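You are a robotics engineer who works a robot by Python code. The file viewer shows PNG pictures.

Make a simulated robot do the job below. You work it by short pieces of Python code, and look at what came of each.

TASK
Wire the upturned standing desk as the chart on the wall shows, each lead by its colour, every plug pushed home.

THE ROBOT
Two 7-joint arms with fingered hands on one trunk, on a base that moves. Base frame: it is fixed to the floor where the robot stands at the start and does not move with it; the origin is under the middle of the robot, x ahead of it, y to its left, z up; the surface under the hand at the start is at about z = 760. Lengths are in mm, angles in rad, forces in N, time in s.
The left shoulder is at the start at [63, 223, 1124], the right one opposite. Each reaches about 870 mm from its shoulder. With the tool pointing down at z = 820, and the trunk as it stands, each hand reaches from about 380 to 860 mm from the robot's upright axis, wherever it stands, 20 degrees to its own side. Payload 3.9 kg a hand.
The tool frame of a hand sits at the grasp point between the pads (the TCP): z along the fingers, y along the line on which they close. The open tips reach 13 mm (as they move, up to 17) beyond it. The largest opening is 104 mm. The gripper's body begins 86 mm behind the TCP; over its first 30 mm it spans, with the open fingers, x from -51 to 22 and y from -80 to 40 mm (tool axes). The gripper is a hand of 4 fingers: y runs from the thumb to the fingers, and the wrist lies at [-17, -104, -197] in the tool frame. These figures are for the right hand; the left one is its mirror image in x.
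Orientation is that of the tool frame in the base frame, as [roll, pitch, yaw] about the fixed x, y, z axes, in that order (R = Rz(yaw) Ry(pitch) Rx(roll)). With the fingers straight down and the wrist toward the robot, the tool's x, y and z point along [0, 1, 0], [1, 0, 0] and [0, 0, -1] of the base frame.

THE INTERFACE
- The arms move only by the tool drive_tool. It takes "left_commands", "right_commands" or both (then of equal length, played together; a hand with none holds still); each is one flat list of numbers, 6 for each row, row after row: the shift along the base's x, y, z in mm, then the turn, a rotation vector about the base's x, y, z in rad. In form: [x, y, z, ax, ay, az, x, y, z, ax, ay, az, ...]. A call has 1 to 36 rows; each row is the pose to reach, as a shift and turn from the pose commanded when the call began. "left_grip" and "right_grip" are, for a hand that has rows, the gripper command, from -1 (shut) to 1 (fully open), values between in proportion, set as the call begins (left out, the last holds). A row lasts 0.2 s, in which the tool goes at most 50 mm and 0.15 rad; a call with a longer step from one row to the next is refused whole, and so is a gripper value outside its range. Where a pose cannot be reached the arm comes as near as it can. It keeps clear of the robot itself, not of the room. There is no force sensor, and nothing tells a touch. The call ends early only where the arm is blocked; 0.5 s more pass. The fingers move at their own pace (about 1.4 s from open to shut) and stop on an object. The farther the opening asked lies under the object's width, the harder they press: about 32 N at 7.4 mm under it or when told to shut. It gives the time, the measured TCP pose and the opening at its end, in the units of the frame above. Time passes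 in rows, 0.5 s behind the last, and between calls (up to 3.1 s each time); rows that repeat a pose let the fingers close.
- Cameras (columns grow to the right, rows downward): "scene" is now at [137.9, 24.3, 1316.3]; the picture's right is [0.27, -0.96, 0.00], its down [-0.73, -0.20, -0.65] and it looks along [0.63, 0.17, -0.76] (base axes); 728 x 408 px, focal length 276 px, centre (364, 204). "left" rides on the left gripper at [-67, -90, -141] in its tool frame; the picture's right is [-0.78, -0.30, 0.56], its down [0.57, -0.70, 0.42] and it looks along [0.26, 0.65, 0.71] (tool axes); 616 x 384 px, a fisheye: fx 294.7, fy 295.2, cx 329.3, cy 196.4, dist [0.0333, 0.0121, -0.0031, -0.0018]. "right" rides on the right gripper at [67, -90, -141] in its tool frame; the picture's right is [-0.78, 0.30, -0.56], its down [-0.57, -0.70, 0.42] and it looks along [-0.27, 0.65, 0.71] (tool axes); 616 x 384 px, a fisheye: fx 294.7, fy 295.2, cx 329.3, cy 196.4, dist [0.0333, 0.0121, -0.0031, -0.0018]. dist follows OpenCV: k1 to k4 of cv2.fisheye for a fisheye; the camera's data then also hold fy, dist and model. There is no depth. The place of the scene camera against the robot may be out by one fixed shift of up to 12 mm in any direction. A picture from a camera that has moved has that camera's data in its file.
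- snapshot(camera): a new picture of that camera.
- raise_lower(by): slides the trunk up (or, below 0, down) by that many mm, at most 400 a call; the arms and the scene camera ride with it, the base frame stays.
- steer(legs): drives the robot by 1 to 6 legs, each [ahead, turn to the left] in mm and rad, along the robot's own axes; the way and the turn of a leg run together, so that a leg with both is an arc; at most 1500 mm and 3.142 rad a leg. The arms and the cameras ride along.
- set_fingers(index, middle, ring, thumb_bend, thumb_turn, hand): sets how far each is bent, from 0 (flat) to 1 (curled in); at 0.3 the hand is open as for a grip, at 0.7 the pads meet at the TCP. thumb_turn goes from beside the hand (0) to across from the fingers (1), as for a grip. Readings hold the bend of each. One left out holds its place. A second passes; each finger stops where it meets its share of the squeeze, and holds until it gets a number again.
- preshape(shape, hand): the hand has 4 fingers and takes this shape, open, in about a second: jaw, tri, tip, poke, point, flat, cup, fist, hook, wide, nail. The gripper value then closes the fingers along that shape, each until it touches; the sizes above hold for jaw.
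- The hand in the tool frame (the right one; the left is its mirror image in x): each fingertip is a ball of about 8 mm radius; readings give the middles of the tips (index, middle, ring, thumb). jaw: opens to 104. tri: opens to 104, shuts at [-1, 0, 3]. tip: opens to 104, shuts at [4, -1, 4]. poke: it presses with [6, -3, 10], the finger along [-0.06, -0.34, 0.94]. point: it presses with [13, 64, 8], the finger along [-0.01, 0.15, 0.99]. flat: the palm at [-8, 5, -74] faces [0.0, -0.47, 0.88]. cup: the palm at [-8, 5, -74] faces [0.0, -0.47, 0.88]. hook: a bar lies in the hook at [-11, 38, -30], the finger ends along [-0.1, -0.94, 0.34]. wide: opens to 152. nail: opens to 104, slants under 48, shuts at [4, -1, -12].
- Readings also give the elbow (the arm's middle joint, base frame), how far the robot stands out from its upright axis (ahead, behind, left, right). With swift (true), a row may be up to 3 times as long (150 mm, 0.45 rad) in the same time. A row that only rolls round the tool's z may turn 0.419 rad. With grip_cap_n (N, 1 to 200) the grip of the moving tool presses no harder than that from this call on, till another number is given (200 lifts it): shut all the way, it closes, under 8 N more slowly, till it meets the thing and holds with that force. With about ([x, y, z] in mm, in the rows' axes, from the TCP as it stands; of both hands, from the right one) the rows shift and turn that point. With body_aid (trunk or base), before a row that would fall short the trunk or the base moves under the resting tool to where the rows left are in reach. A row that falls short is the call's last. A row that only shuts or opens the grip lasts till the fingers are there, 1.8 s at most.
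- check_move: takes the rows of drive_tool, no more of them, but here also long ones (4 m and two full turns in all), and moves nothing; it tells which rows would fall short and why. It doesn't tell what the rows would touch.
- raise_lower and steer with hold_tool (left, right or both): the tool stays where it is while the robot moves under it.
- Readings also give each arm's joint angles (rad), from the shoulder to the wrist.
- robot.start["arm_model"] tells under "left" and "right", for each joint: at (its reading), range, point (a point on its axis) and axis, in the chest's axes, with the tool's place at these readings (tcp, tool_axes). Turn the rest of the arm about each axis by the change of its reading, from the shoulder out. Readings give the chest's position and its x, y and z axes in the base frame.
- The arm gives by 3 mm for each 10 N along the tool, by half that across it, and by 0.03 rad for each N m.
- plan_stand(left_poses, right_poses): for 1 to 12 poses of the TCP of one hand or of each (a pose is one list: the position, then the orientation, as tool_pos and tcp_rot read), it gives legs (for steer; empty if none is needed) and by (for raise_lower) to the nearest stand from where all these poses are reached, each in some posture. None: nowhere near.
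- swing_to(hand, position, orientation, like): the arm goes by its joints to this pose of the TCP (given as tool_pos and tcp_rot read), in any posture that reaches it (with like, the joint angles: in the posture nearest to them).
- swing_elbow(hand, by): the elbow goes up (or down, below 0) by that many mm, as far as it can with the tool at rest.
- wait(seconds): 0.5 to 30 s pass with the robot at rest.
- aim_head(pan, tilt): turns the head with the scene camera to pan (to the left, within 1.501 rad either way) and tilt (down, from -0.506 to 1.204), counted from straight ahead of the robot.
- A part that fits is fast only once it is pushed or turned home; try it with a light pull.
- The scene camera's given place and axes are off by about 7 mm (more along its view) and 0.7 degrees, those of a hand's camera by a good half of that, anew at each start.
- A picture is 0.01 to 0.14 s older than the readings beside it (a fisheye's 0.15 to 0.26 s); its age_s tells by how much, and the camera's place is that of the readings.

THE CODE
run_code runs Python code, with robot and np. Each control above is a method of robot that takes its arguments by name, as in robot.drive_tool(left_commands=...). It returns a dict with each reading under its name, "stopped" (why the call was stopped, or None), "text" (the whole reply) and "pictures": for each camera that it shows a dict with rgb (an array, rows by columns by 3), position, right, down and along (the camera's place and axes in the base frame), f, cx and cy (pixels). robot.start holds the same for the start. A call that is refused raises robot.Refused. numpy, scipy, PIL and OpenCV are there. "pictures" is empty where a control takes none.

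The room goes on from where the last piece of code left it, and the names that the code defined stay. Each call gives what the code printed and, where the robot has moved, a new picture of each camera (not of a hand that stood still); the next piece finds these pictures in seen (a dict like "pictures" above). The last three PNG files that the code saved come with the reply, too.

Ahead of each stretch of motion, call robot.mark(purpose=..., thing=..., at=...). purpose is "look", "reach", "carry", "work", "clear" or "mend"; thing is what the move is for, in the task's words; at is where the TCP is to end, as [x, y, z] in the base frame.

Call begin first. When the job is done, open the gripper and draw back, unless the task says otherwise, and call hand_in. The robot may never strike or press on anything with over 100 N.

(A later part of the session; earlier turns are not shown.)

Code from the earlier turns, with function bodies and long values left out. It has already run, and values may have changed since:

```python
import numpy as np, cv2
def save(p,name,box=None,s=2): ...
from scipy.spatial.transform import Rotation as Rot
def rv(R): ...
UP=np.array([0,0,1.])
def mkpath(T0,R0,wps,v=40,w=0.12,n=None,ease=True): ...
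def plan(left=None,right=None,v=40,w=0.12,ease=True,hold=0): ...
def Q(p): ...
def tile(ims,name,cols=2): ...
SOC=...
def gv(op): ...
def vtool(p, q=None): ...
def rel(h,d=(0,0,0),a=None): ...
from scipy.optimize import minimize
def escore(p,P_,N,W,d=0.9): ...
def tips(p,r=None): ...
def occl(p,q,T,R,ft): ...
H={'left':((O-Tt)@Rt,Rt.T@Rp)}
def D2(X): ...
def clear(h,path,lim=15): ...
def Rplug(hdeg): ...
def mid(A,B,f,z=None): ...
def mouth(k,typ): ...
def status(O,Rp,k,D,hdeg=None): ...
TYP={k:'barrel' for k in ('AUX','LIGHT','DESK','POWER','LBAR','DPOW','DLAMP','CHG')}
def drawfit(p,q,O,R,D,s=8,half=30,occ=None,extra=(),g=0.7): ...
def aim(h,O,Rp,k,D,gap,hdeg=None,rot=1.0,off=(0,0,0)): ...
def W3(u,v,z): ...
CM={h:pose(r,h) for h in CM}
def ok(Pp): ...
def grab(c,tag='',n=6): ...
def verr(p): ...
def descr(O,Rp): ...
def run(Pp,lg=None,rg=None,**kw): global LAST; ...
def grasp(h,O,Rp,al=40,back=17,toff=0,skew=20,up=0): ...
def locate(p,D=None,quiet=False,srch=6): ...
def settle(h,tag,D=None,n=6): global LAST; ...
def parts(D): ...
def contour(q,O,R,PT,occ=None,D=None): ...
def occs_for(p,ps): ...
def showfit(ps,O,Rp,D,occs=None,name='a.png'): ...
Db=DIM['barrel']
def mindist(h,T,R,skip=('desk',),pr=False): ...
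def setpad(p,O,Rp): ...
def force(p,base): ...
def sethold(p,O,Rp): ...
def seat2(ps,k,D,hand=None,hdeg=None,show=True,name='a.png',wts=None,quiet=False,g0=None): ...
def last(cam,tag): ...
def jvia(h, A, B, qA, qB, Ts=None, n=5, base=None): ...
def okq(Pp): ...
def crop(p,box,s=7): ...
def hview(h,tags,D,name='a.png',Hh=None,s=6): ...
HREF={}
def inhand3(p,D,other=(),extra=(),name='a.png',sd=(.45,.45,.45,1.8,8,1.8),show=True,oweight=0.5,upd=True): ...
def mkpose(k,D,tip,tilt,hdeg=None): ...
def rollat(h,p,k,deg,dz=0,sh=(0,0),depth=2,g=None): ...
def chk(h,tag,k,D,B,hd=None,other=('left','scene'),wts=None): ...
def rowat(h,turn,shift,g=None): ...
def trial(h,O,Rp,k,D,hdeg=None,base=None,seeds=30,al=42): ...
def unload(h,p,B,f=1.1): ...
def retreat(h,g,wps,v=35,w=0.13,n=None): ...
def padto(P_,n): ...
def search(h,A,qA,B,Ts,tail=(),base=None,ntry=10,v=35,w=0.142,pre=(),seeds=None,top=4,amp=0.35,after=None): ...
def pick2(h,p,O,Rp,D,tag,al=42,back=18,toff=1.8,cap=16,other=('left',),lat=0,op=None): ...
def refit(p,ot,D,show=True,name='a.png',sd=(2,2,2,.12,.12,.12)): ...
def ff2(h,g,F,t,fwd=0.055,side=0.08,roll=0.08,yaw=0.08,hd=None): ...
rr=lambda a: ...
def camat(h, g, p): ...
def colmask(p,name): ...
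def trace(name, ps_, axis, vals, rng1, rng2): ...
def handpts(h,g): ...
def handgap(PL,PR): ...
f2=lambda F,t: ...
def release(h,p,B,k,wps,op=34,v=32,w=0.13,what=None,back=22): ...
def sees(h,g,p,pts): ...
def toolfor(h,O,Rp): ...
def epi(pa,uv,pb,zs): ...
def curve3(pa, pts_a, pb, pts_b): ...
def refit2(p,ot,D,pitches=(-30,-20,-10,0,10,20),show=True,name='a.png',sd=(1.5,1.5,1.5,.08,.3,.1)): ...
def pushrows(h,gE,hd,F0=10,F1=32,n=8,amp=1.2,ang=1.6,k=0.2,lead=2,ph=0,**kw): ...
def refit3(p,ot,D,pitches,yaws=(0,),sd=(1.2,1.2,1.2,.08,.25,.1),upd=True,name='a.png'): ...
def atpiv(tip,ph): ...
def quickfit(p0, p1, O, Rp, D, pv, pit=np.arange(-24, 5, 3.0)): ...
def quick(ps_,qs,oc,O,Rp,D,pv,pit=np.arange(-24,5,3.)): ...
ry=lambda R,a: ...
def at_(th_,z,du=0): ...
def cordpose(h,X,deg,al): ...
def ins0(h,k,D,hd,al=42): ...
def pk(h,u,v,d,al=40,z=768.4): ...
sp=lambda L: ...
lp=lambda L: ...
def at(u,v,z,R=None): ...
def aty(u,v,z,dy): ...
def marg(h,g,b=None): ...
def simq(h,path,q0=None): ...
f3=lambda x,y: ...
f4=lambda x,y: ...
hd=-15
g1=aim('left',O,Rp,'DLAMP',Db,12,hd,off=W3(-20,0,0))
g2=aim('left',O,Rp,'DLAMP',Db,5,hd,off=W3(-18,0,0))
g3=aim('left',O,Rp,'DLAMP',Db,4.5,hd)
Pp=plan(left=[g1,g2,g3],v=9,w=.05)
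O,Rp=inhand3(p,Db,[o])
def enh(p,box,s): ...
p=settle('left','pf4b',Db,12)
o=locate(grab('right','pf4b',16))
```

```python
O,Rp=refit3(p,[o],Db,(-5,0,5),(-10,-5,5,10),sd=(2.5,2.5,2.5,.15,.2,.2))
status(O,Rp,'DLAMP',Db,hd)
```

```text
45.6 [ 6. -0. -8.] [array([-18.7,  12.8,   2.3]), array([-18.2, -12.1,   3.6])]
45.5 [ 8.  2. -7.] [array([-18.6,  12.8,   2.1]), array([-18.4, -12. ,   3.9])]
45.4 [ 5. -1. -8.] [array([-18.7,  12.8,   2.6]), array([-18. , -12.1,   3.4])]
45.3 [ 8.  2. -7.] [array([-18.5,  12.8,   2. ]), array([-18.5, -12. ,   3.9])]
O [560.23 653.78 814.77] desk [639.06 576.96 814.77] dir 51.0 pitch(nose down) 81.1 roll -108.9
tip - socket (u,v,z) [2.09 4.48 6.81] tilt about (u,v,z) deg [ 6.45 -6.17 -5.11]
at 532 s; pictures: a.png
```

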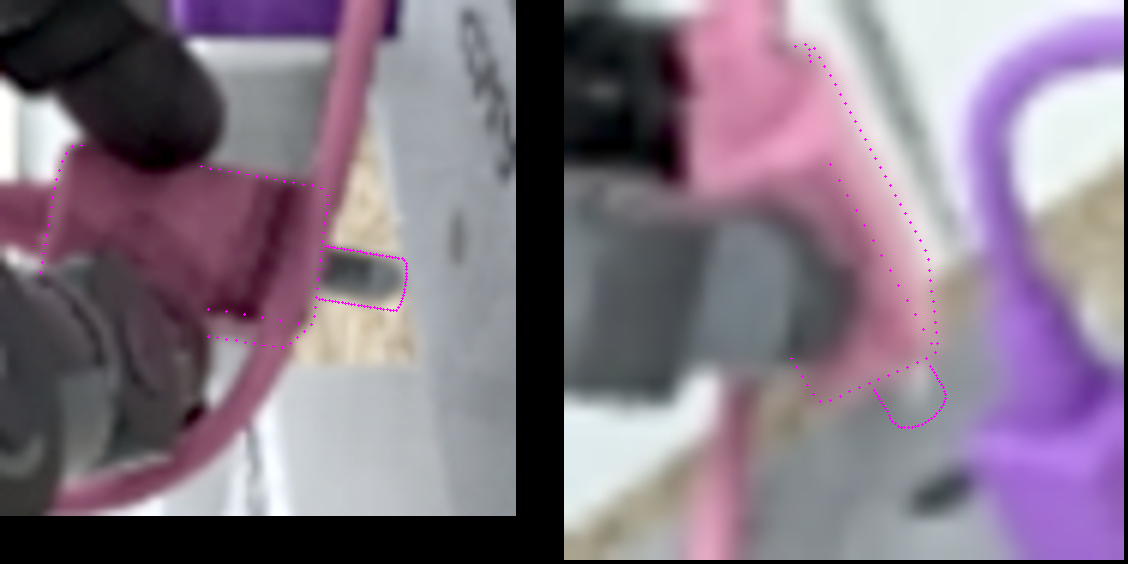

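```python
_occl0=occl
def occl(p,q,T,R,ft): return _occl0(p,q,T,R,ft)+p.get('xocc',[])
def mask(p,pts,r):
    B=np.array(pts,float); t=np.linspace(0,len(B)-1,12*len(B)); p['xocc']=p.get('xocc',[])+[(np.array([np.interp(s,range(len(B)),B[:,0]),np.interp(s,range(len(B)),B[:,1])]),r) for s in t]
p['xocc']=[]; mask(p,[(328,304),(346,299),(357,286),(365,268),(372,242),(377,218)],5.2)
O,Rp=refit3(p,[o],Db,(-6,-2,2),(-10,-6),sd=(2.5,2.5,2.5,.15,.2,.2))
status(O,Rp,'DLAMP',Db,hd)
# right view: body only
Dn=dict(Db); Dn['l']=0.2
ps=[p,o]; oc=occs_for(p,ps); qs=[Q(x) for x in ps]; PTs=[parts(Db),parts(Dn)]
def fit2v(O0,R0,sd=(2.5,2.5,2.5,.15,.2,.2)):
    sd=np.array(sd); un=lambda x:(O0+R0@x[:3],R0@Rot.from_rotvec(x[3:]/20).as_matrix())
    def f(x,d):
        O,R=un(x); return -np.mean([escore(p_,*contour(q,O,R,PT,c),d) for p_,q,c,PT in zip(ps,qs,oc,PTs)])+.3*((x[:3]/sd[:3])**2).sum()+.3*((x[3:]/20/sd[3:])**2).sum()
    x=np.zeros(6)
    for d in (1.5,.8): x=minimize(f,x,args=(d,),method='Nelder-Mead',options=dict(initial_simplex=np.r_[[x],x+np.eye(6)*d*.7],xatol=.02,fatol=.003,maxfev=900)).x
    return (*un(x),-f(x,.8))
O,Rp,sc=fit2v(O,Rp); print(sc); status(O,Rp,'DLAMP',Db,hd); showfit(ps,O,Rp,Db,oc,'b.png')
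```

```text
47.1 [ 9.  3. -6.] [array([-18.4,  12.8,   2.1]), array([-18.6, -12. ,   4.2])]
47.1 [ 7.  2. -7.] [array([-18.4,  12.7,   2.3]), array([-18.3, -12.1,   3.8])]
46.9 [ 6.  1. -7.] [array([-18.2,  12.8,   2.4]), array([-18.1, -12.1,   3.6])]
46.9 [ 7.  2. -7.] [array([-18.4,  12.7,   2.3]), array([-18.3, -12.1,   3.8])]
O [561.33 652.74 814.94] desk [640.02 575.79 814.94] dir 26.7 pitch(nose down) 80.4 roll -130.9
tip - socket (u,v,z) [3.49 2.81 6.99] tilt about (u,v,z) deg [ 3.76 -8.83 -7.31]
48.874218782605496
tip - socket (u,v,z) [2.53 3.67 6.99] tilt about (u,v,z) deg [ 5.08 -7.16 -7.24]
at 532 s; pictures: a.png, b.png
```

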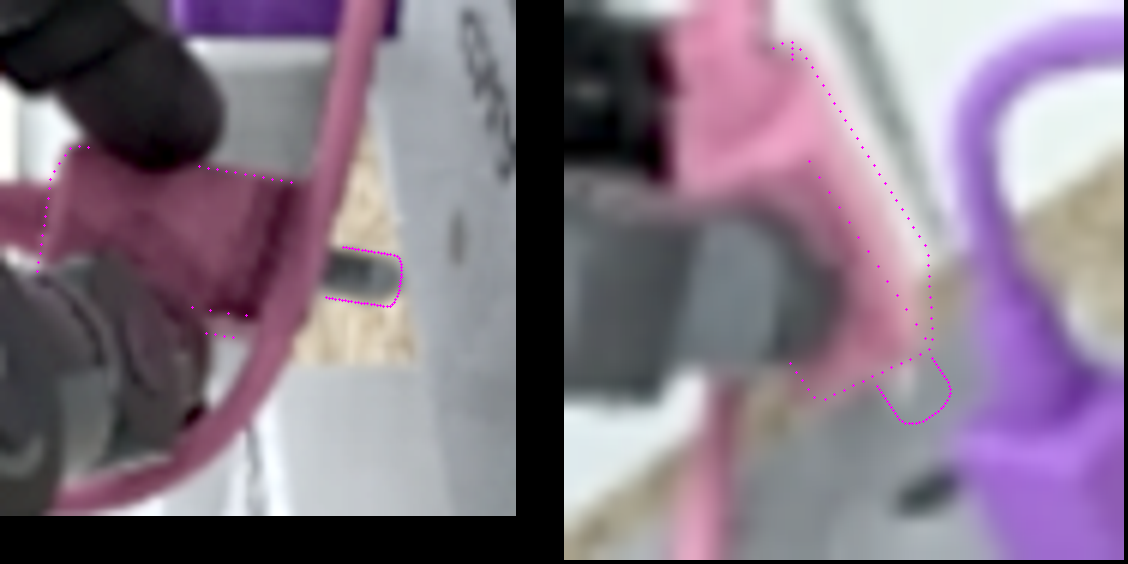

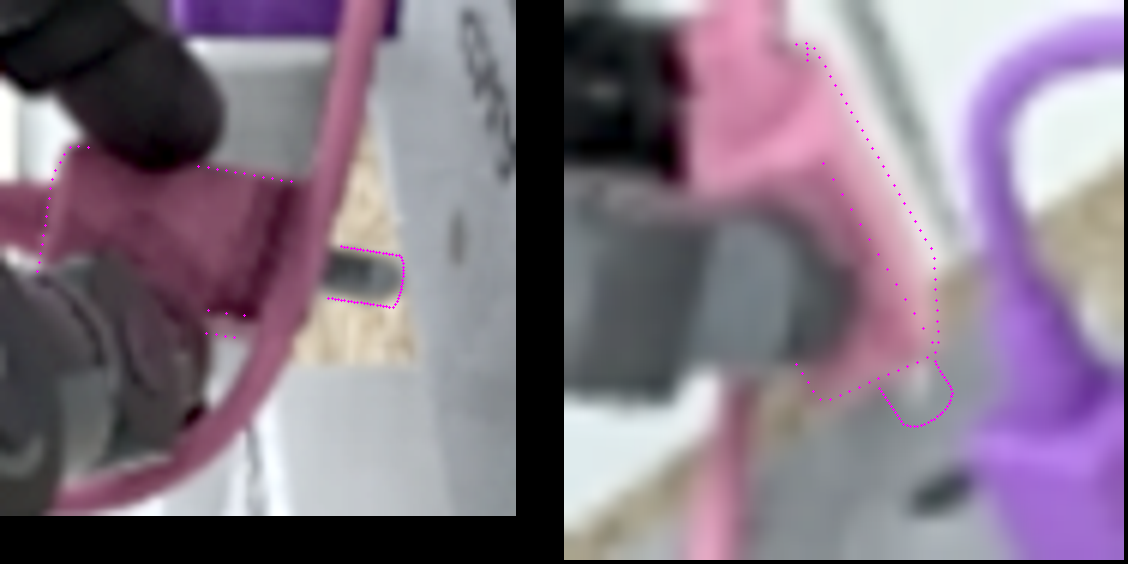

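```python
sethold(p,O,Rp); setpad(p,O,Rp); HREF['left']=H['left']; hd=-21
g=aim('left',O,Rp,'DLAMP',Db,2.5,hd); print(D2(g[0]-CM['left'][0]),mindist('left',*g))
run(plan(left=[g],v=5,w=.04))
p=settle('left','pf5',Db,10); o=locate(grab('right','pf5',12))
tile([enh(p,(305,215,410,310),7),enh(o,(138,68,188,128),11)],'b.png')
```

```text
PAD [[-18.33  12.86   1.87]
 [-18.27 -11.98   4.01]]
[ 1.17 -1.44 -3.81] (6.7, 'idxDIP', 'plug DPOW')
left pos [556.6 649.2 830.5] err [-0.57 -0.53  0.97] rot err mrad [-1. -5. -6.] open 7.1 idx [-7.1  7.9  3.8] thumb [  4.3 -14.2   2.1] elbow [151.1, 641.1, 1035.6] q [0.476, 0.742, -0.609, 0.857, -0.805, 1.33, 0.456] chest z 1220.7
locate left 9 med px 0.34 {} dev [-0.2 -1.  -0.8  2.8  1.3  1.9] sd [0.26 0.43 0.44]
vis-cmd (u,v,z) [ 0.55 -1.64  1.24] rot mrad [ 0.6 -5.6 -3. ]
locate right 163 med px 0.16 3 dev [-0.  -0.8  0.2 -0.7  2.   0.6] sd [0.1  0.12 0.09]
at 534 s; pictures: scene, left, b.png
```

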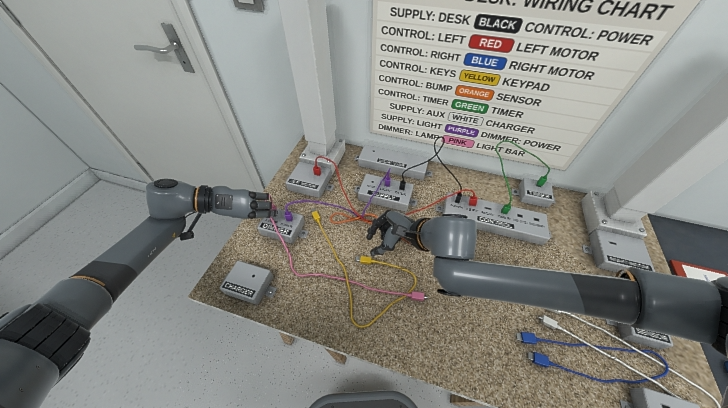

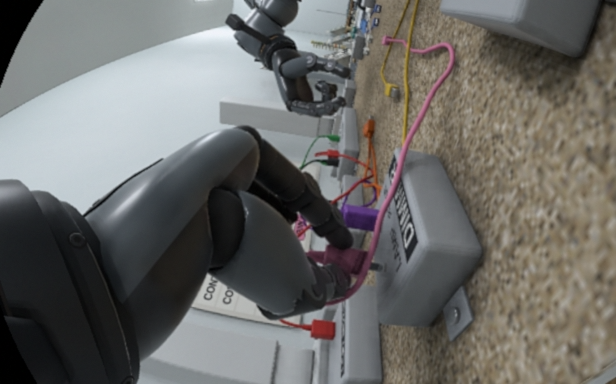

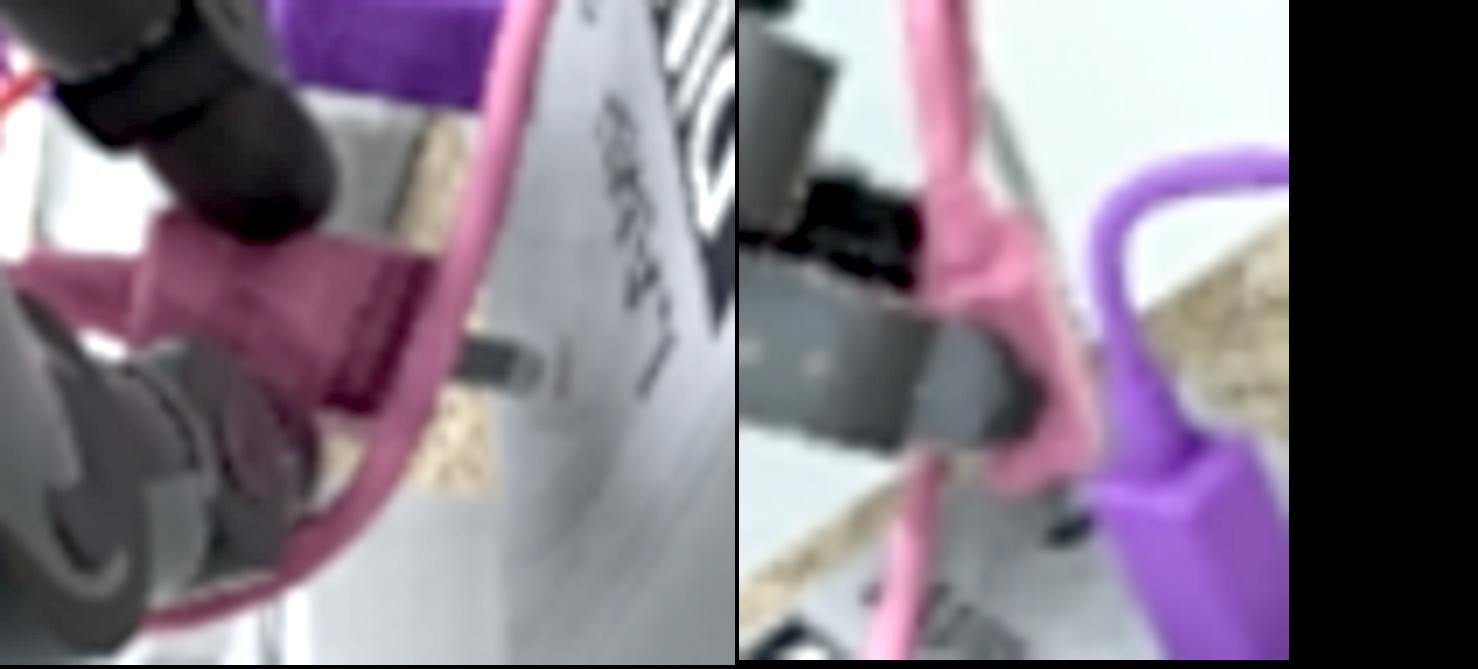

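```python
p4=last('left','pf4b'); print(p4['fn'],p['fn'])
def borrow(p,p0):
    p['fn']=np.array(p0['fn']).copy(); p['dev']=p0['dev']
borrow(p,p4); verr(p)
p['xocc']=[]; mask(p,[(326,304),(345,298),(358,286),(366,268),(373,242),(378,218)],5.2)
T,R=vtool(p); O=T+R@H['left'][0]; Rp=R@H['left'][1]; status(O,Rp,'DLAMP',Db,hd)
ps=[p,o]; oc=occs_for(p,ps); qs=[Q(x) for x in ps]
O,Rp,sc=fit2v(O,Rp,sd=(1,1,1.5,.1,.1,.05)); print(sc); status(O,Rp,'DLAMP',Db,hd)
tile([drawfit(p,qs[0],O,Rp,Db,7,42,oc[0],mouth('DLAMP',Db)),drawfit(o,qs[1],O,Rp,Db,14,21,oc[1],mouth('DLAMP',Db))],'a.png')
```

```text
[-4.13 -0.92  2.04 -0.    0.    0.  ] [-1.93 -0.96  0.16  0.    0.    0.  ]
vis-cmd (u,v,z) [-1.62 -1.4   3.61] rot mrad [-2.8 -6.1 -3. ]
tip - socket (u,v,z) [ 0.01 -1.    2.71] tilt about (u,v,z) deg [-0.01 -0.36 -0.15]
47.43998399393773
tip - socket (u,v,z) [ 1.69 -2.23  2.45] tilt about (u,v,z) deg [ 0.59 -2.51 -4.46]
Traceback (most recent call last):
  File "code351", line 9, in <module>
    tile([drawfit(p,qs[0],O,Rp,Db,7,42,oc[0],mouth('DLAMP',Db)),drawfit(o,qs[1],O,Rp,Db,14,21,oc[1],mouth('DLAMP',Db))],'a.png')
                                             ~~~~~^^^^^^^^^^^^
  File "code37", line 6, in mouth
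    a,b=SD[typ]; t=np.linspace(0,2*np.pi,40)
        ~~^^^^^
TypeError: unhashable type: 'dict'
at 534 s; pictures: none, as the robot has not moved
```

```python
mo=mouth('DLAMP',TYP['DLAMP'])
tile([drawfit(p,qs[0],O,Rp,Db,7,42,oc[0],mo),drawfit(o,qs[1],O,Rp,Db,14,21,oc[1],mo),drawfit(p4,Q(p4),O,Rp,Db,7,42,oc[0],mo)],'a.png',3)
```

```text
at 534 s; pictures: a.png
```

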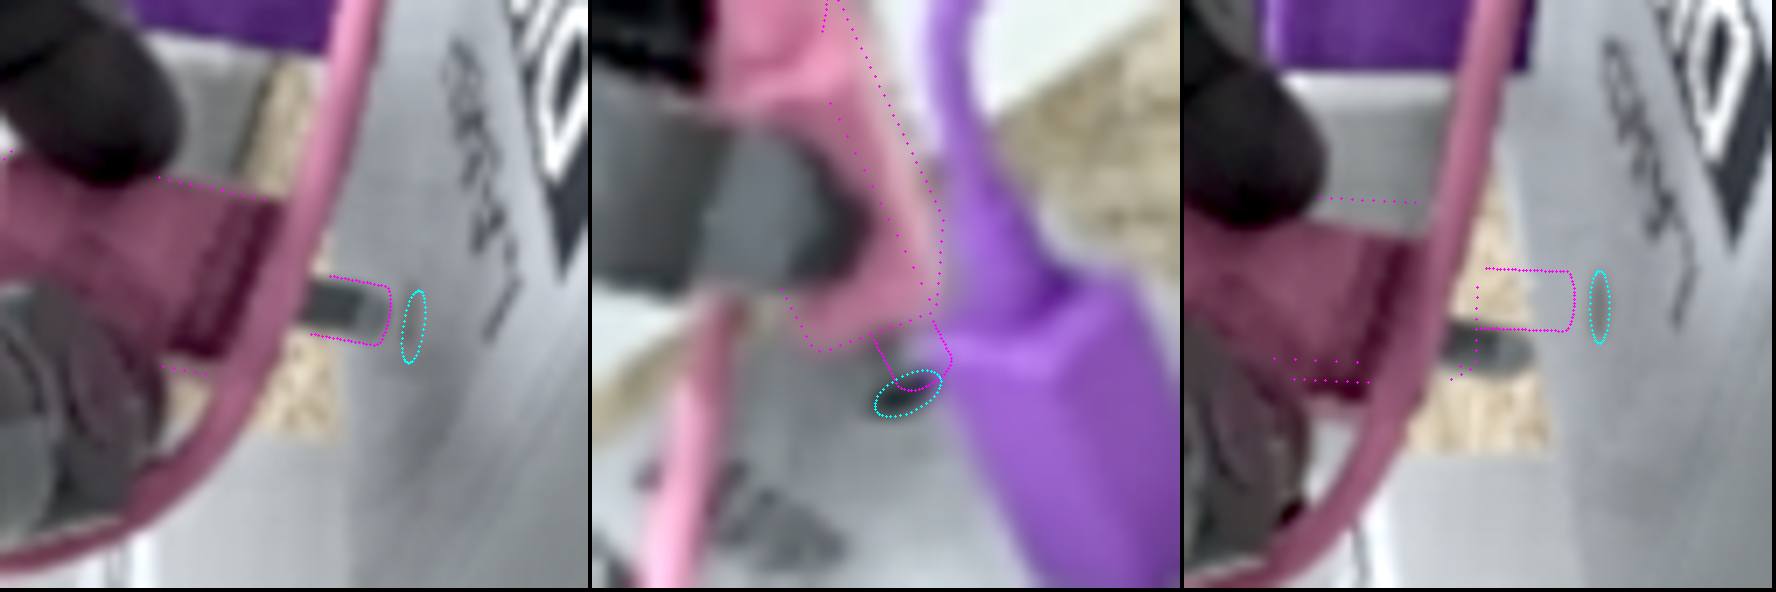

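```python
robot.mark(purpose='work',thing='pink plug into DIMMER LAMP',at=[float(x) for x in CM['left'][0]-UP*12])
BL=D2(vtool(p)[0]-p['cm'][0]); print(BL)
g1=rowat('left',(0,1.0,0),(-0.9,1.4,-1)); g2=(g1[0]-UP*4.5,g1[1])
run({'left':[g1,g1,mid(g1,g2,.5),g2,g2]})
p=grab('left','pf6',10); borrow(p,p4); verr(p); o=locate(grab('right','pf6',12))
force(p,BL)
tile([enh(p,(305,215,410,310),7),enh(o,(138,68,188,128),11)],'b.png')
```

```text
[-1.62 -1.4   3.61]
left pos [556.2 650.6 824.9] err [ 0.   -0.42  0.88] rot err mrad [-1. -7. -5.] open 7.1 idx [-7.1  7.9  3.8] thumb [  4.3 -14.2   2.1] elbow [154.6, 637.1, 1038.6] q [0.49, 0.735, -0.621, 0.829, -0.806, 1.339, 0.459] chest z 1221.5
vis-cmd (u,v,z) [-1.8  -1.6   2.94] rot mrad [-0.8 -6.7 -3.9]
locate right 163 med px 0.16 4 dev [-0.5 -0.2  0.3 -0.4  1.3  0.1] sd [0.1  0.11 0.09]
give [-0.17 -0.2  -0.67] force on hand (u,v,z) [-2. -1. -3.]
at 535 s; pictures: scene, left, b.png
```

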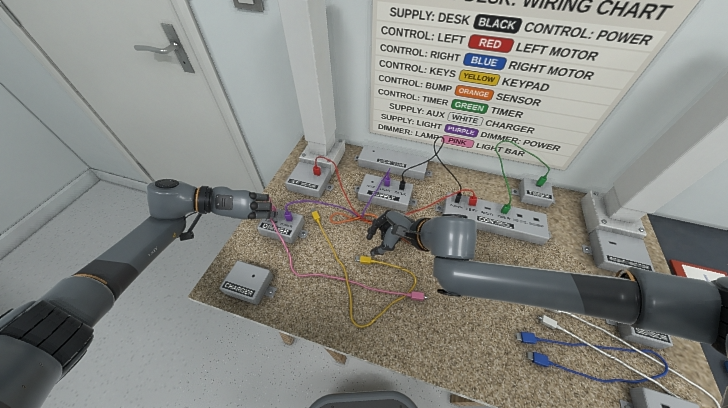

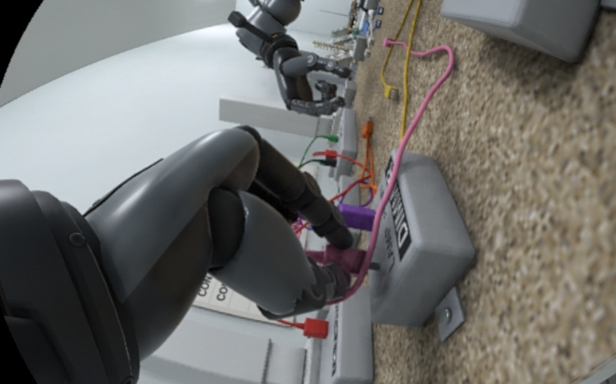

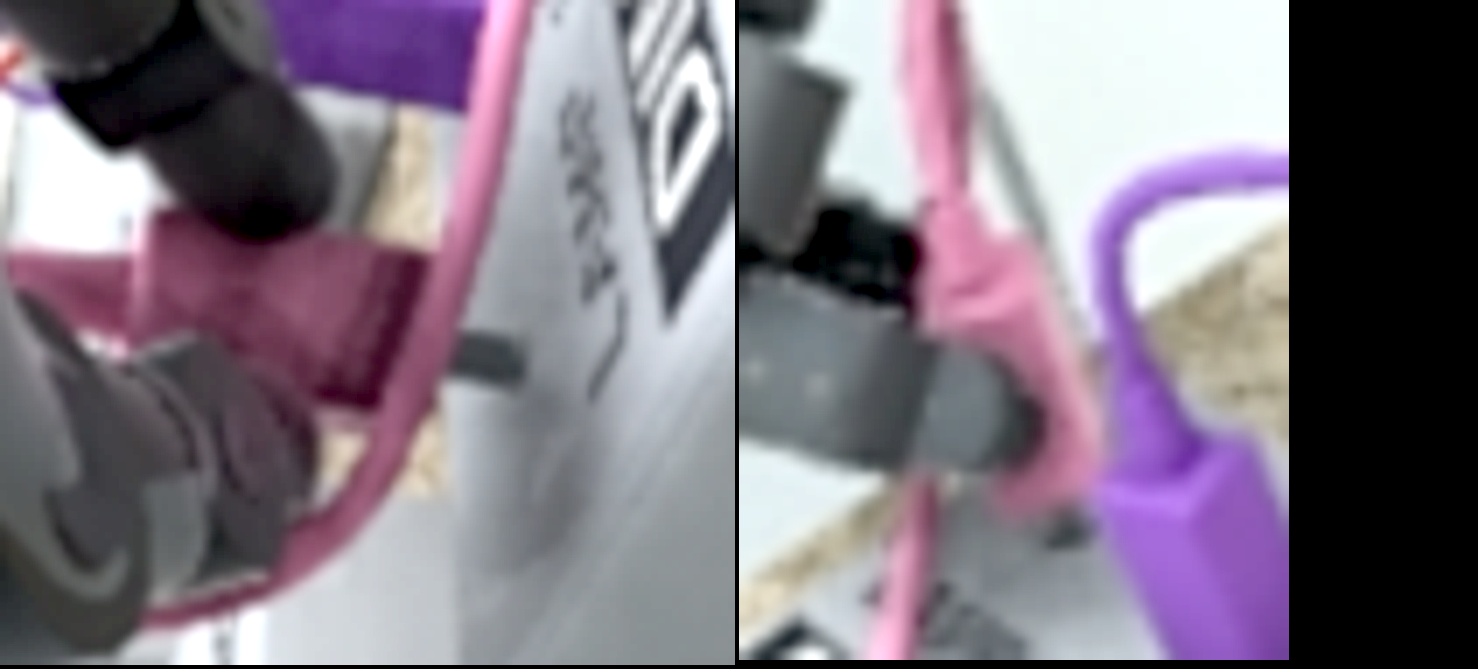

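```python
gE=rel('left',(0,0,-7.4))
run({'left':pushrows('left',gE,hd,F0=10,F1=27)},lg=-1,grip_cap_n=24)
p=grab('left','pf7',10); borrow(p,p4); verr(p); o=locate(grab('right','pf7',12)); force(p,BL)
tile([enh(p,(305,215,410,310),7),enh(o,(138,68,188,128),11)],'b.png')
O,Rp,gap,lean=seat2([p,o],'DLAMP',Db,'left',hd,wts=[.5,1])
```

```text
left pos [555.7 651.5 817.7] err [-2.7  -1.22  6.52] rot err mrad [ -6. -10.  -6.] open 2.1 idx [-6.8  9.4  5.4] thumb [ 8.2 -8.2 -0.1] elbow [157.8, 634.9, 1036.2] q [0.487, 0.707, -0.618, 0.78, -0.778, 1.342, 0.457] chest z 1220.9
vis-cmd (u,v,z) [-5.32 -1.12  8.51] rot mrad [-8.4 -8.  -3. ]
locate right 163 med px 0.16 3 dev [-0.4 -0.3  1.3 -1.3  1.   0.1] sd [0.1  0.12 0.1 ]
give [-3.7   0.28  4.9 ] force on hand (u,v,z) [-12.  -5.  20.]
DLAMP pf7 GAP 4.26 offset [-0.02 -0.06] lean [  6.15   0.12 -10.78] score 48
at 537 s; pictures: scene, left, b.png, a.png
```

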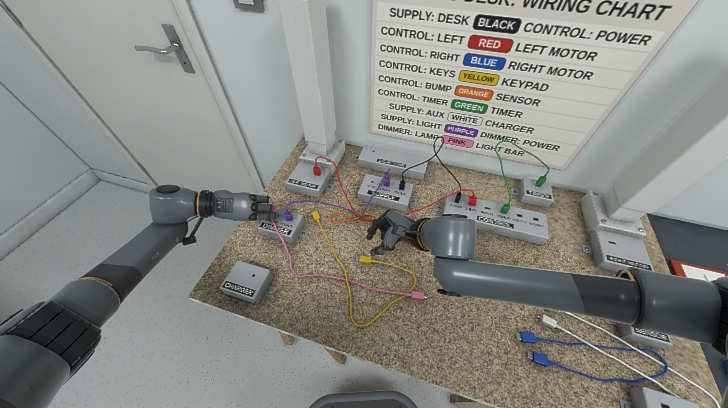

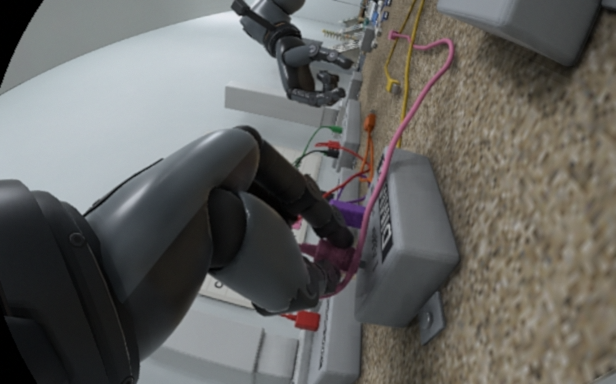

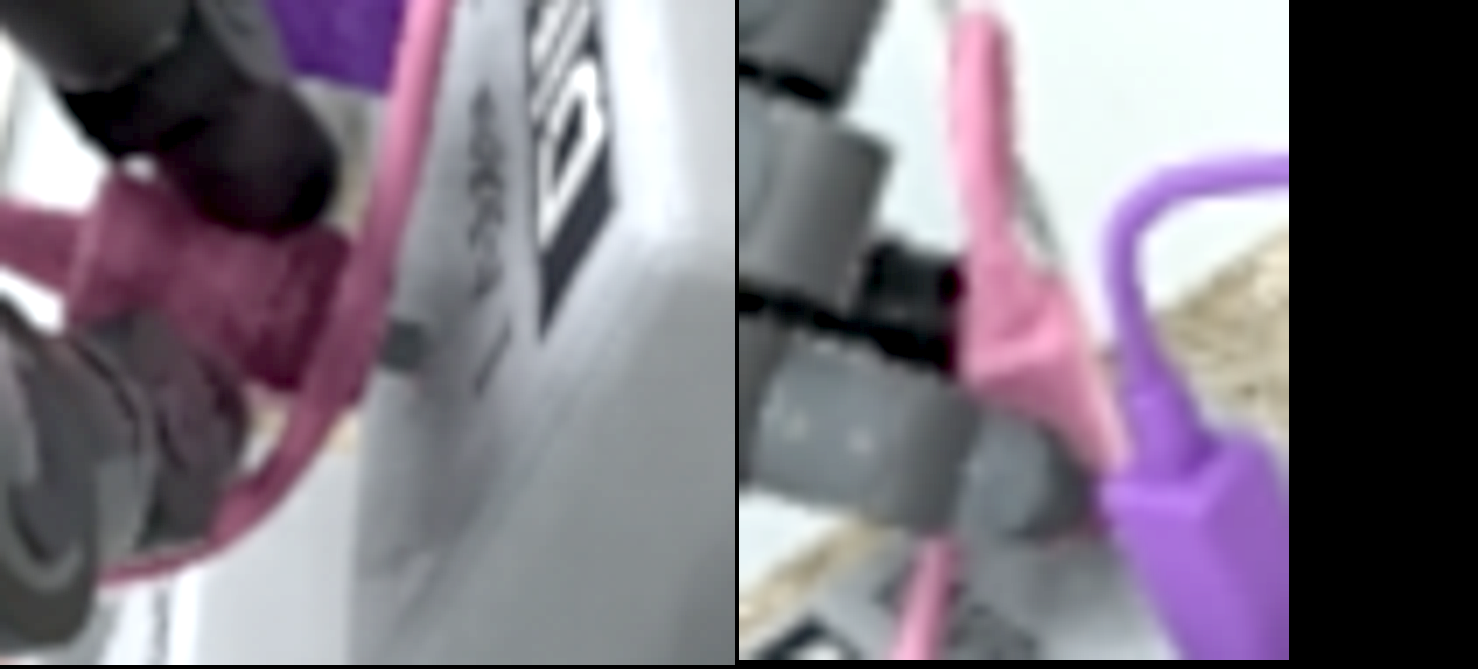

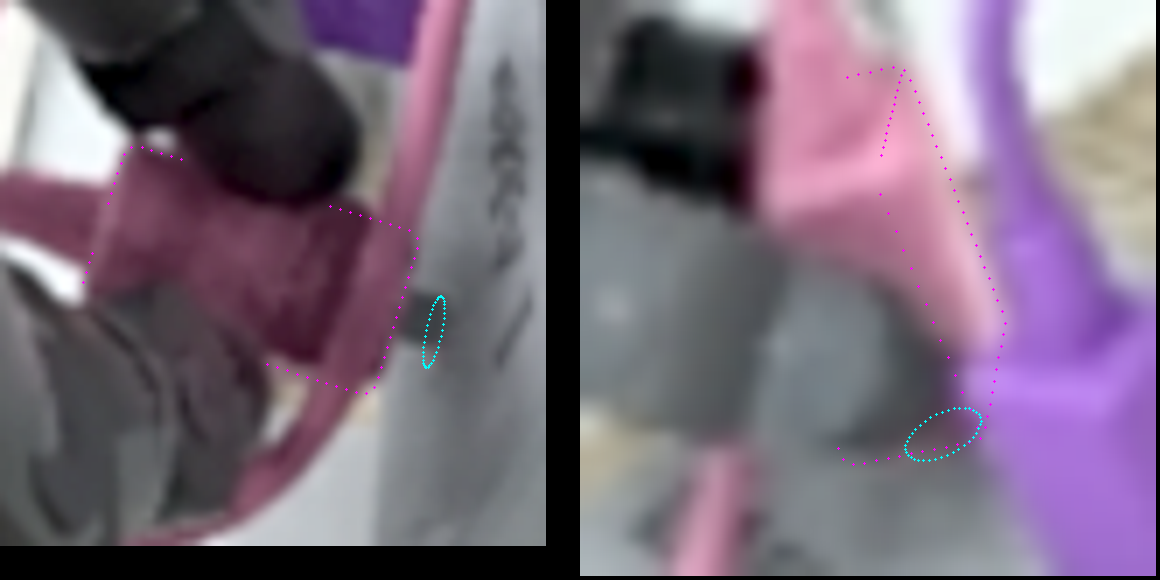

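```python
print([((t-O)@Rp).round(1) for t in tips(p,p['r'])[::3]],[(D2(t)-D2(SOC['DLAMP'])).round(1) for t in tips(p,p['r'])[::3]])
print(descr(O,Rp))
T,R=vtool(p); print('tool y',D2(R[:,1]),'z',D2(R[:,2]),'x',D2(R[:,0]))
print('plug lateral',D2(Rp[:,1]))
```

```text
[array([-14.3,  11.7,   1.4]), array([-17.3, -10.9,   8. ])] [array([ -8.6, -10.5,  17.5]), array([ 0.5, 10.8, 22.9])]
O [559.7  649.43 802.6 ] desk [637.99 572.71 802.6 ] dir 93.0 pitch(nose down) 83.9 roll -55.2
(np.float64(93.02974961196705), np.float64(83.85872585877614), np.float64(-55.183414792632504))
tool y [-0.06 -0.91  0.42] z [ 0.64 -0.36 -0.68] x [0.77 0.22 0.6 ]
plug lateral [-0.63 -0.77 -0.09]
at 537 s; pictures: none, as the robot has not moved
```

```python
hd=-26; Oi=SOC['DLAMP']+UP*4.3; Ri=Rplug(hd)
goal=grasp('left',Oi,Ri,40,19,0.2,14); gU=unload('left',p,BL,0.95)
# unloaded: vis = cmd + baseline
gN=(goal[0]-W3(*BL),goal[1]); print(D2(gN[0]-gU[0]),np.degrees(D2(rv(gN[1]@gU[1].T))),mindist('left',*goal))
robot.mark(purpose='mend',thing='regrip the pink plug in DIMMER LAMP',at=[float(x) for x in gN[0]])
run({'left':[gU,gU]})
run({'left':[gU,mid(gU,gN,.5),gN,gN]},lg=gv(22))
p=grab('left','pf8',10); borrow(p,p4); verr(p); o=locate(grab('right','pf8',12))
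O,Rp,gap,lean=seat2([p,o],'DLAMP',Db,'left',hd,wts=[.7,1])
print([((t-O)@Rp).round(1) for t in tips(p,p['r'])[::3]],[(D2(t)-D2(SOC['DLAMP'])).round(1) for t in tips(p,p['r'])[::3]])
```

```text
[ 5.81 -1.22  7.62] [ 10.17 -10.63 -19.19] (14.1, 'idxDIP', 'plug DPOW')
left pos [554.7 650.9 818.7] err [-0.18 -1.64  2.86] rot err mrad [-3. -8. -4.] open 1.8 idx [-6.8  9.4  5.4] thumb [  8.9 -10.4   1.1] elbow [157.0, 634.2, 1032.4] q [0.475, 0.719, -0.614, 0.81, -0.782, 1.332, 0.468] chest z 1220.6
Traceback (most recent call last):
  File "code356", line 7, in <module>
    run({'left':[gU,mid(gU,gN,.5),gN,gN]},lg=gv(22))
    ~~~^^^^^^^^^^^^^^^^^^^^^^^^^^^^^^^^^^^^^^^^^^^^^
  File "code64", line 8, in run
    r=robot.drive_tool(**a,**kw); LAST=r
Refused: row 2 steps farther than a row can; nothing moved
at 538 s; pictures: scene
```

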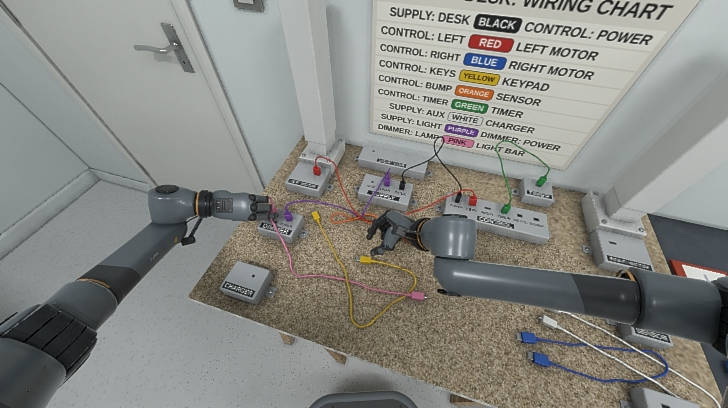

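```python
hd=-17; Ri=Rplug(hd); goal=grasp('left',Oi,Ri,40,19,0.2,14); gN=(goal[0]-W3(*BL),goal[1]); print(mindist('left',*goal))
A=CM['left']; run({'left':[A]+mkpath(*A,[gN],5,.1)},lg=gv(22))
p=grab('left','pf8',10); borrow(p,p4); verr(p); p_=locate(grab('left','pf8x',10)); o=locate(grab('right','pf8',12))
O,Rp,gap,lean=seat2([p,o],'DLAMP',Db,'left',hd,wts=[.7,1])
print([((t-O)@Rp).round(1) for t in tips(p,p['r'])[::3]],[(D2(t)-D2(SOC['DLAMP'])).round(1) for t in tips(p,p['r'])[::3]])
```

```text
(9.4, 'idxDIP', 'plug DPOW')
left pos [561.1 652.8 823.7] err [0.34 0.78 0.24] rot err mrad [ 1. -3. -5.] open 23.6 idx [-7.6 18.5  4.2] thumb [  0.  -20.2   3.6] elbow [162.2, 640.2, 1044.6] q [0.527, 0.747, -0.651, 0.819, -0.873, 1.367, 0.253] chest z 1220.8
vis-cmd (u,v,z) [-4.07  0.11  1.82] rot mrad [ 1.8 -2.2 -3. ]
locate left 9 med px 0.4 0 dev [ 0.6 -1.2  2.1 -2.7 -0.5  2.9] sd [0.29 0.51 0.49]
locate right 163 med px 0.15 3 dev [-0.7 -0.9  0.6  0.2  1.7 -0.2] sd [0.1  0.12 0.09]
DLAMP pf8 GAP 8.49 offset [-0.05 -0.07] lean [ 0.95 -1.32 -0.82] score 48
[array([-14.3,  18.8,   1.8]), array([-11.6, -20.5,   3.1])] [array([-10.2, -16.7,  22.3]), array([ 5.4, 19.4, 20.5])]
at 540 s; pictures: scene, left, a.png
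```

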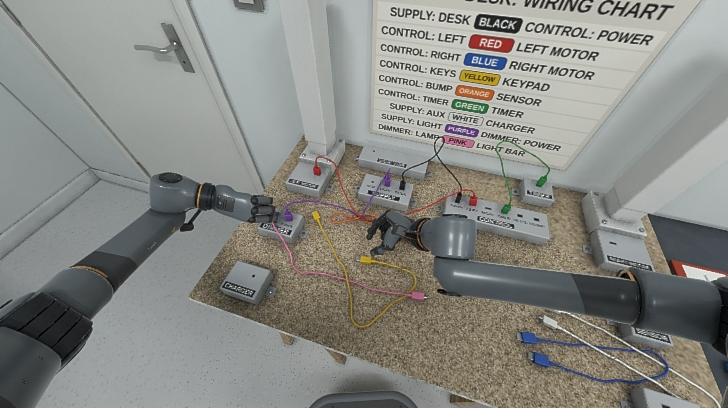

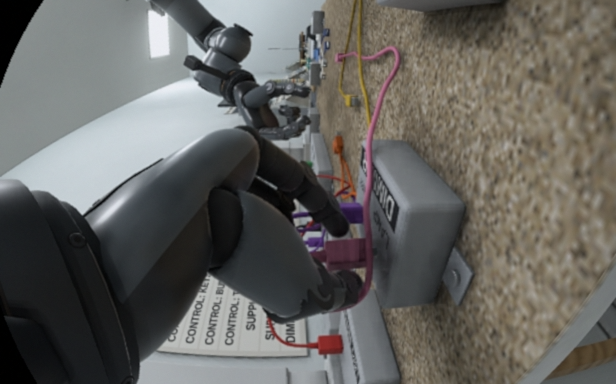

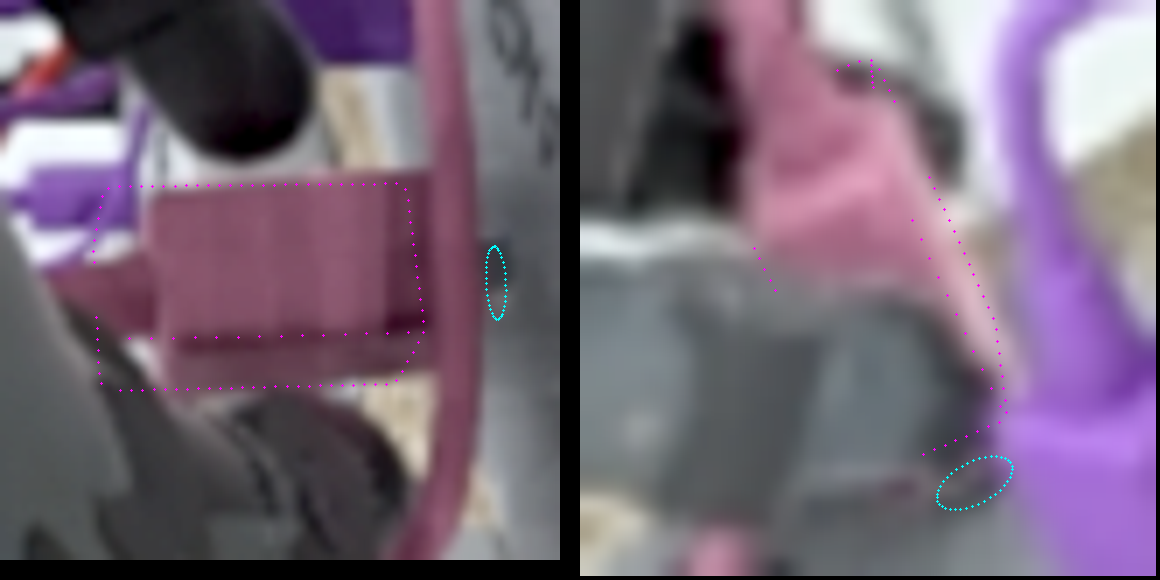

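```python
g=rel('left',W3(1.3,-0.6,1.8)); robot.mark(purpose='work',thing='pink plug into DIMMER LAMP',at=[float(x) for x in g[0]-UP*4])
run({'left':[g,g]},lg=-1,grip_cap_n=10); run({'left':[g]},lg=-1,grip_cap_n=22)
p=grab('left','pf9',10); borrow(p,p4); verr(p); o=locate(grab('right','pf9',12))
tile([enh(p,(305,215,410,310),7),enh(o,(138,68,188,128),11)],'b.png')
```

```text
left pos [561.6 653.2 827.2] err [-0.53  1.61  1.94] rot err mrad [-1. -1. -7.] open 10.3 idx [-8.2 12.6  5.6] thumb [ -0.5 -15.    3.1] elbow [161.7, 643.2, 1046.4] q [0.531, 0.747, -0.651, 0.822, -0.873, 1.365, 0.258] chest z 1220.8
left pos [562.1 651.3 826.2] err [-0.03 -0.29  0.94] rot err mrad [-2.  2. -7.] open 8.3 idx [-8.  11.7  4.6] thumb [  2.  -11.8   3. ] elbow [163.1, 641.5, 1046.2] q [0.529, 0.745, -0.653, 0.82, -0.873, 1.367, 0.258] chest z 1220.8
vis-cmd (u,v,z) [-3.75 -0.05  2.07] rot mrad [-3.6  2.7 -3.8]
locate right 163 med px 0.15 3 dev [-1.  -0.7  0.6  0.1  1.4 -0.2] sd [0.1  0.12 0.1 ]
at 542 s; pictures: scene, left, b.png
```

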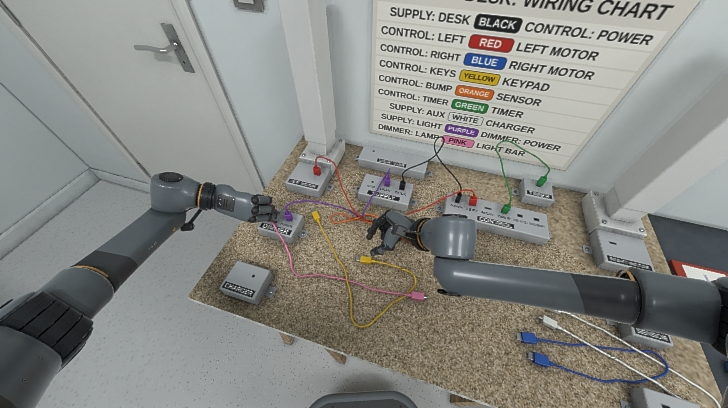

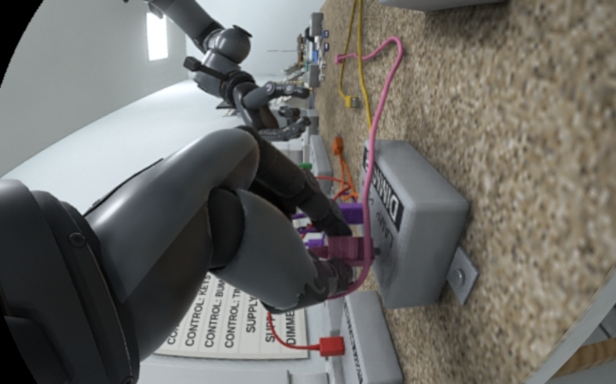

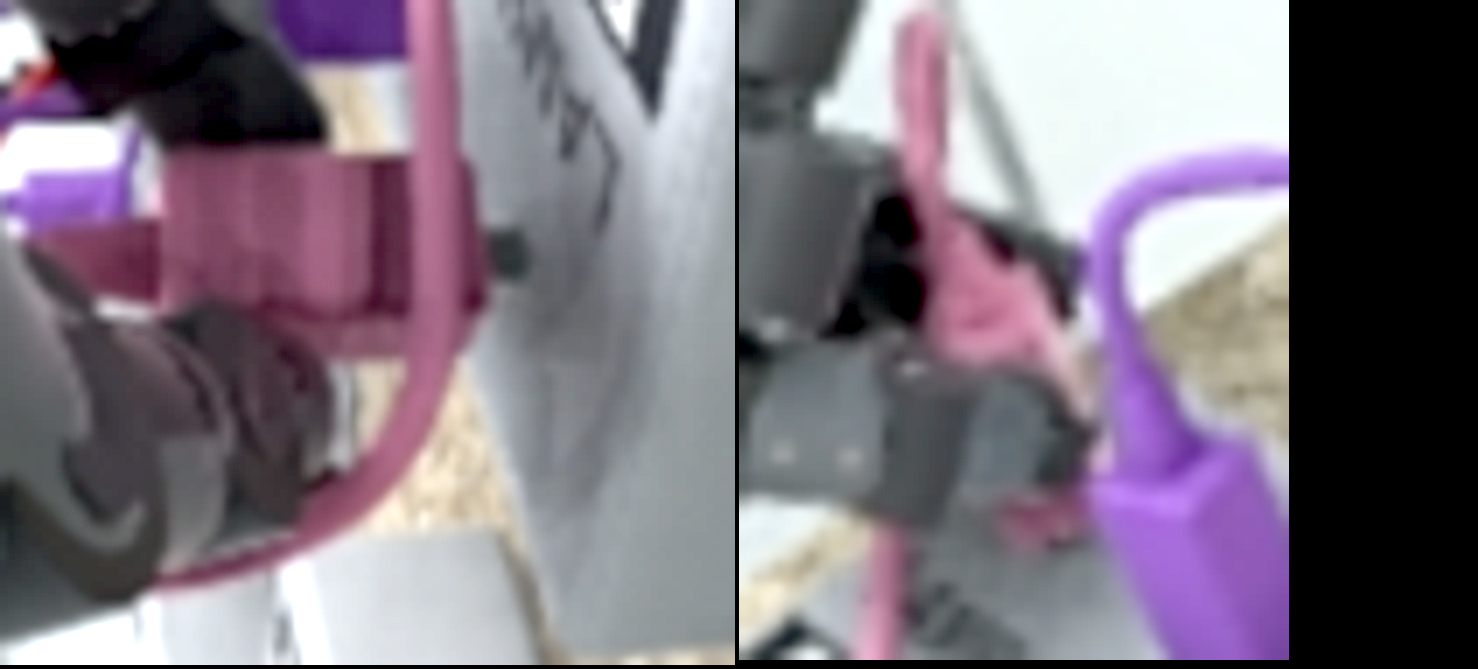

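```python
p['xocc']=[]; mask(p,[(326,298),(348,292),(361,280),(367,262),(367,240),(367,215)],4.6)
O,Rp,gap,lean=seat2([p,o],'DLAMP',Db,'left',hd,wts=[1,.6])
print([((t-O)@Rp).round(1) for t in tips(p,p['r'])[::3]],[(D2(t)-D2(SOC['DLAMP'])).round(1) for t in tips(p,p['r'])[::3]])
```

```text
DLAMP pf9 GAP 4.49 offset [-0.06  0.01] lean [ 3.09 -3.71  1.24] score 47
[array([-19. ,  11. ,   0.7]), array([-20.5, -14.4,  -2. ])] [array([ -6.7, -11.3,  22.5]), array([ 5.6, 10.9, 26. ])]
at 542 s; pictures: a.png
```

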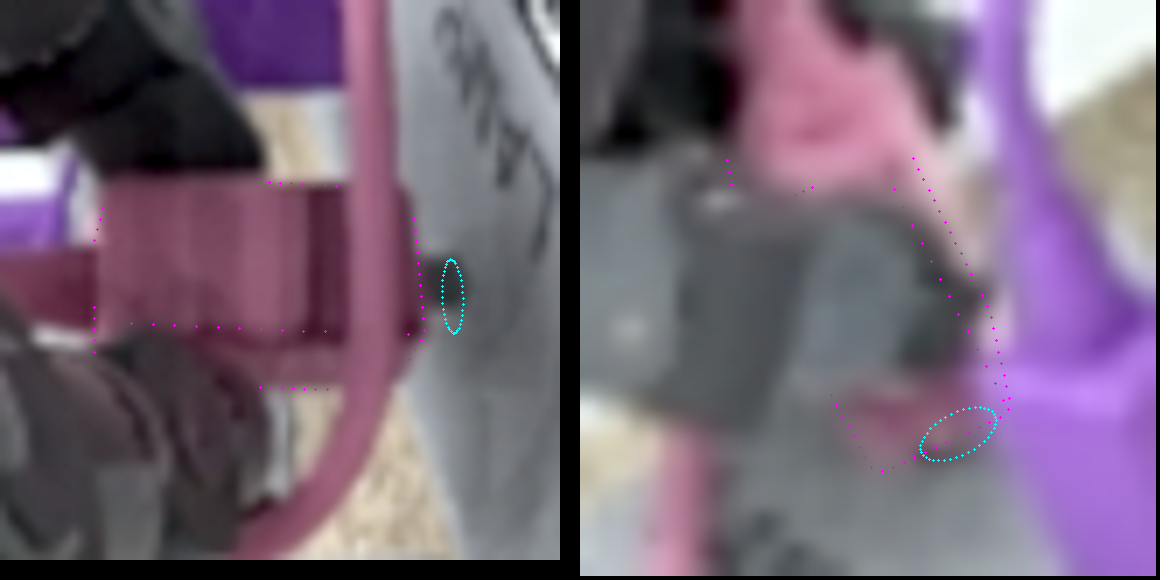

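```python
gE=rel('left',W3(1.4,1.3,-4.6))
run({'left':pushrows('left',gE,hd,F0=10,F1=28)},lg=-1,grip_cap_n=24)
p=grab('left','pf10',10); borrow(p,p4); verr(p); o=locate(grab('right','pf10',12)); force(p,(-3.75,0,2.1))
tile([enh(p,(305,215,410,310),7),enh(o,(138,68,188,128),11)],'b.png')
O,Rp,gap,lean=seat2([p,o],'DLAMP',Db,'left',hd,wts=[1,.6])
```

```text
left pos [564.1 653.6 823. ] err [-1.45 -1.35  7.93] rot err mrad [-9. -7. -8.] open 6.8 idx [-8.3 14.3  4.5] thumb [ 5.5 -9.2  2.3] elbow [168.9, 641.9, 1040.4] q [0.536, 0.716, -0.649, 0.764, -0.841, 1.374, 0.26] chest z 1220.7
vis-cmd (u,v,z) [-4.91 -2.71  9.77] rot mrad [-11.5  -4.5  -3.8]
locate right 164 med px 0.15 3 dev [-2.   0.3  1.1  1.1  0.9  0.4] sd [0.1  0.12 0.09]
give [-1.16 -2.71  7.67] force on hand (u,v,z) [  3. -24.  41.]
DLAMP pf10 GAP 10.98 offset [ 0.03 -0.06] lean [6.39 3.02 6.11] score 47
at 544 s; pictures: scene, left, b.png, a.png
```

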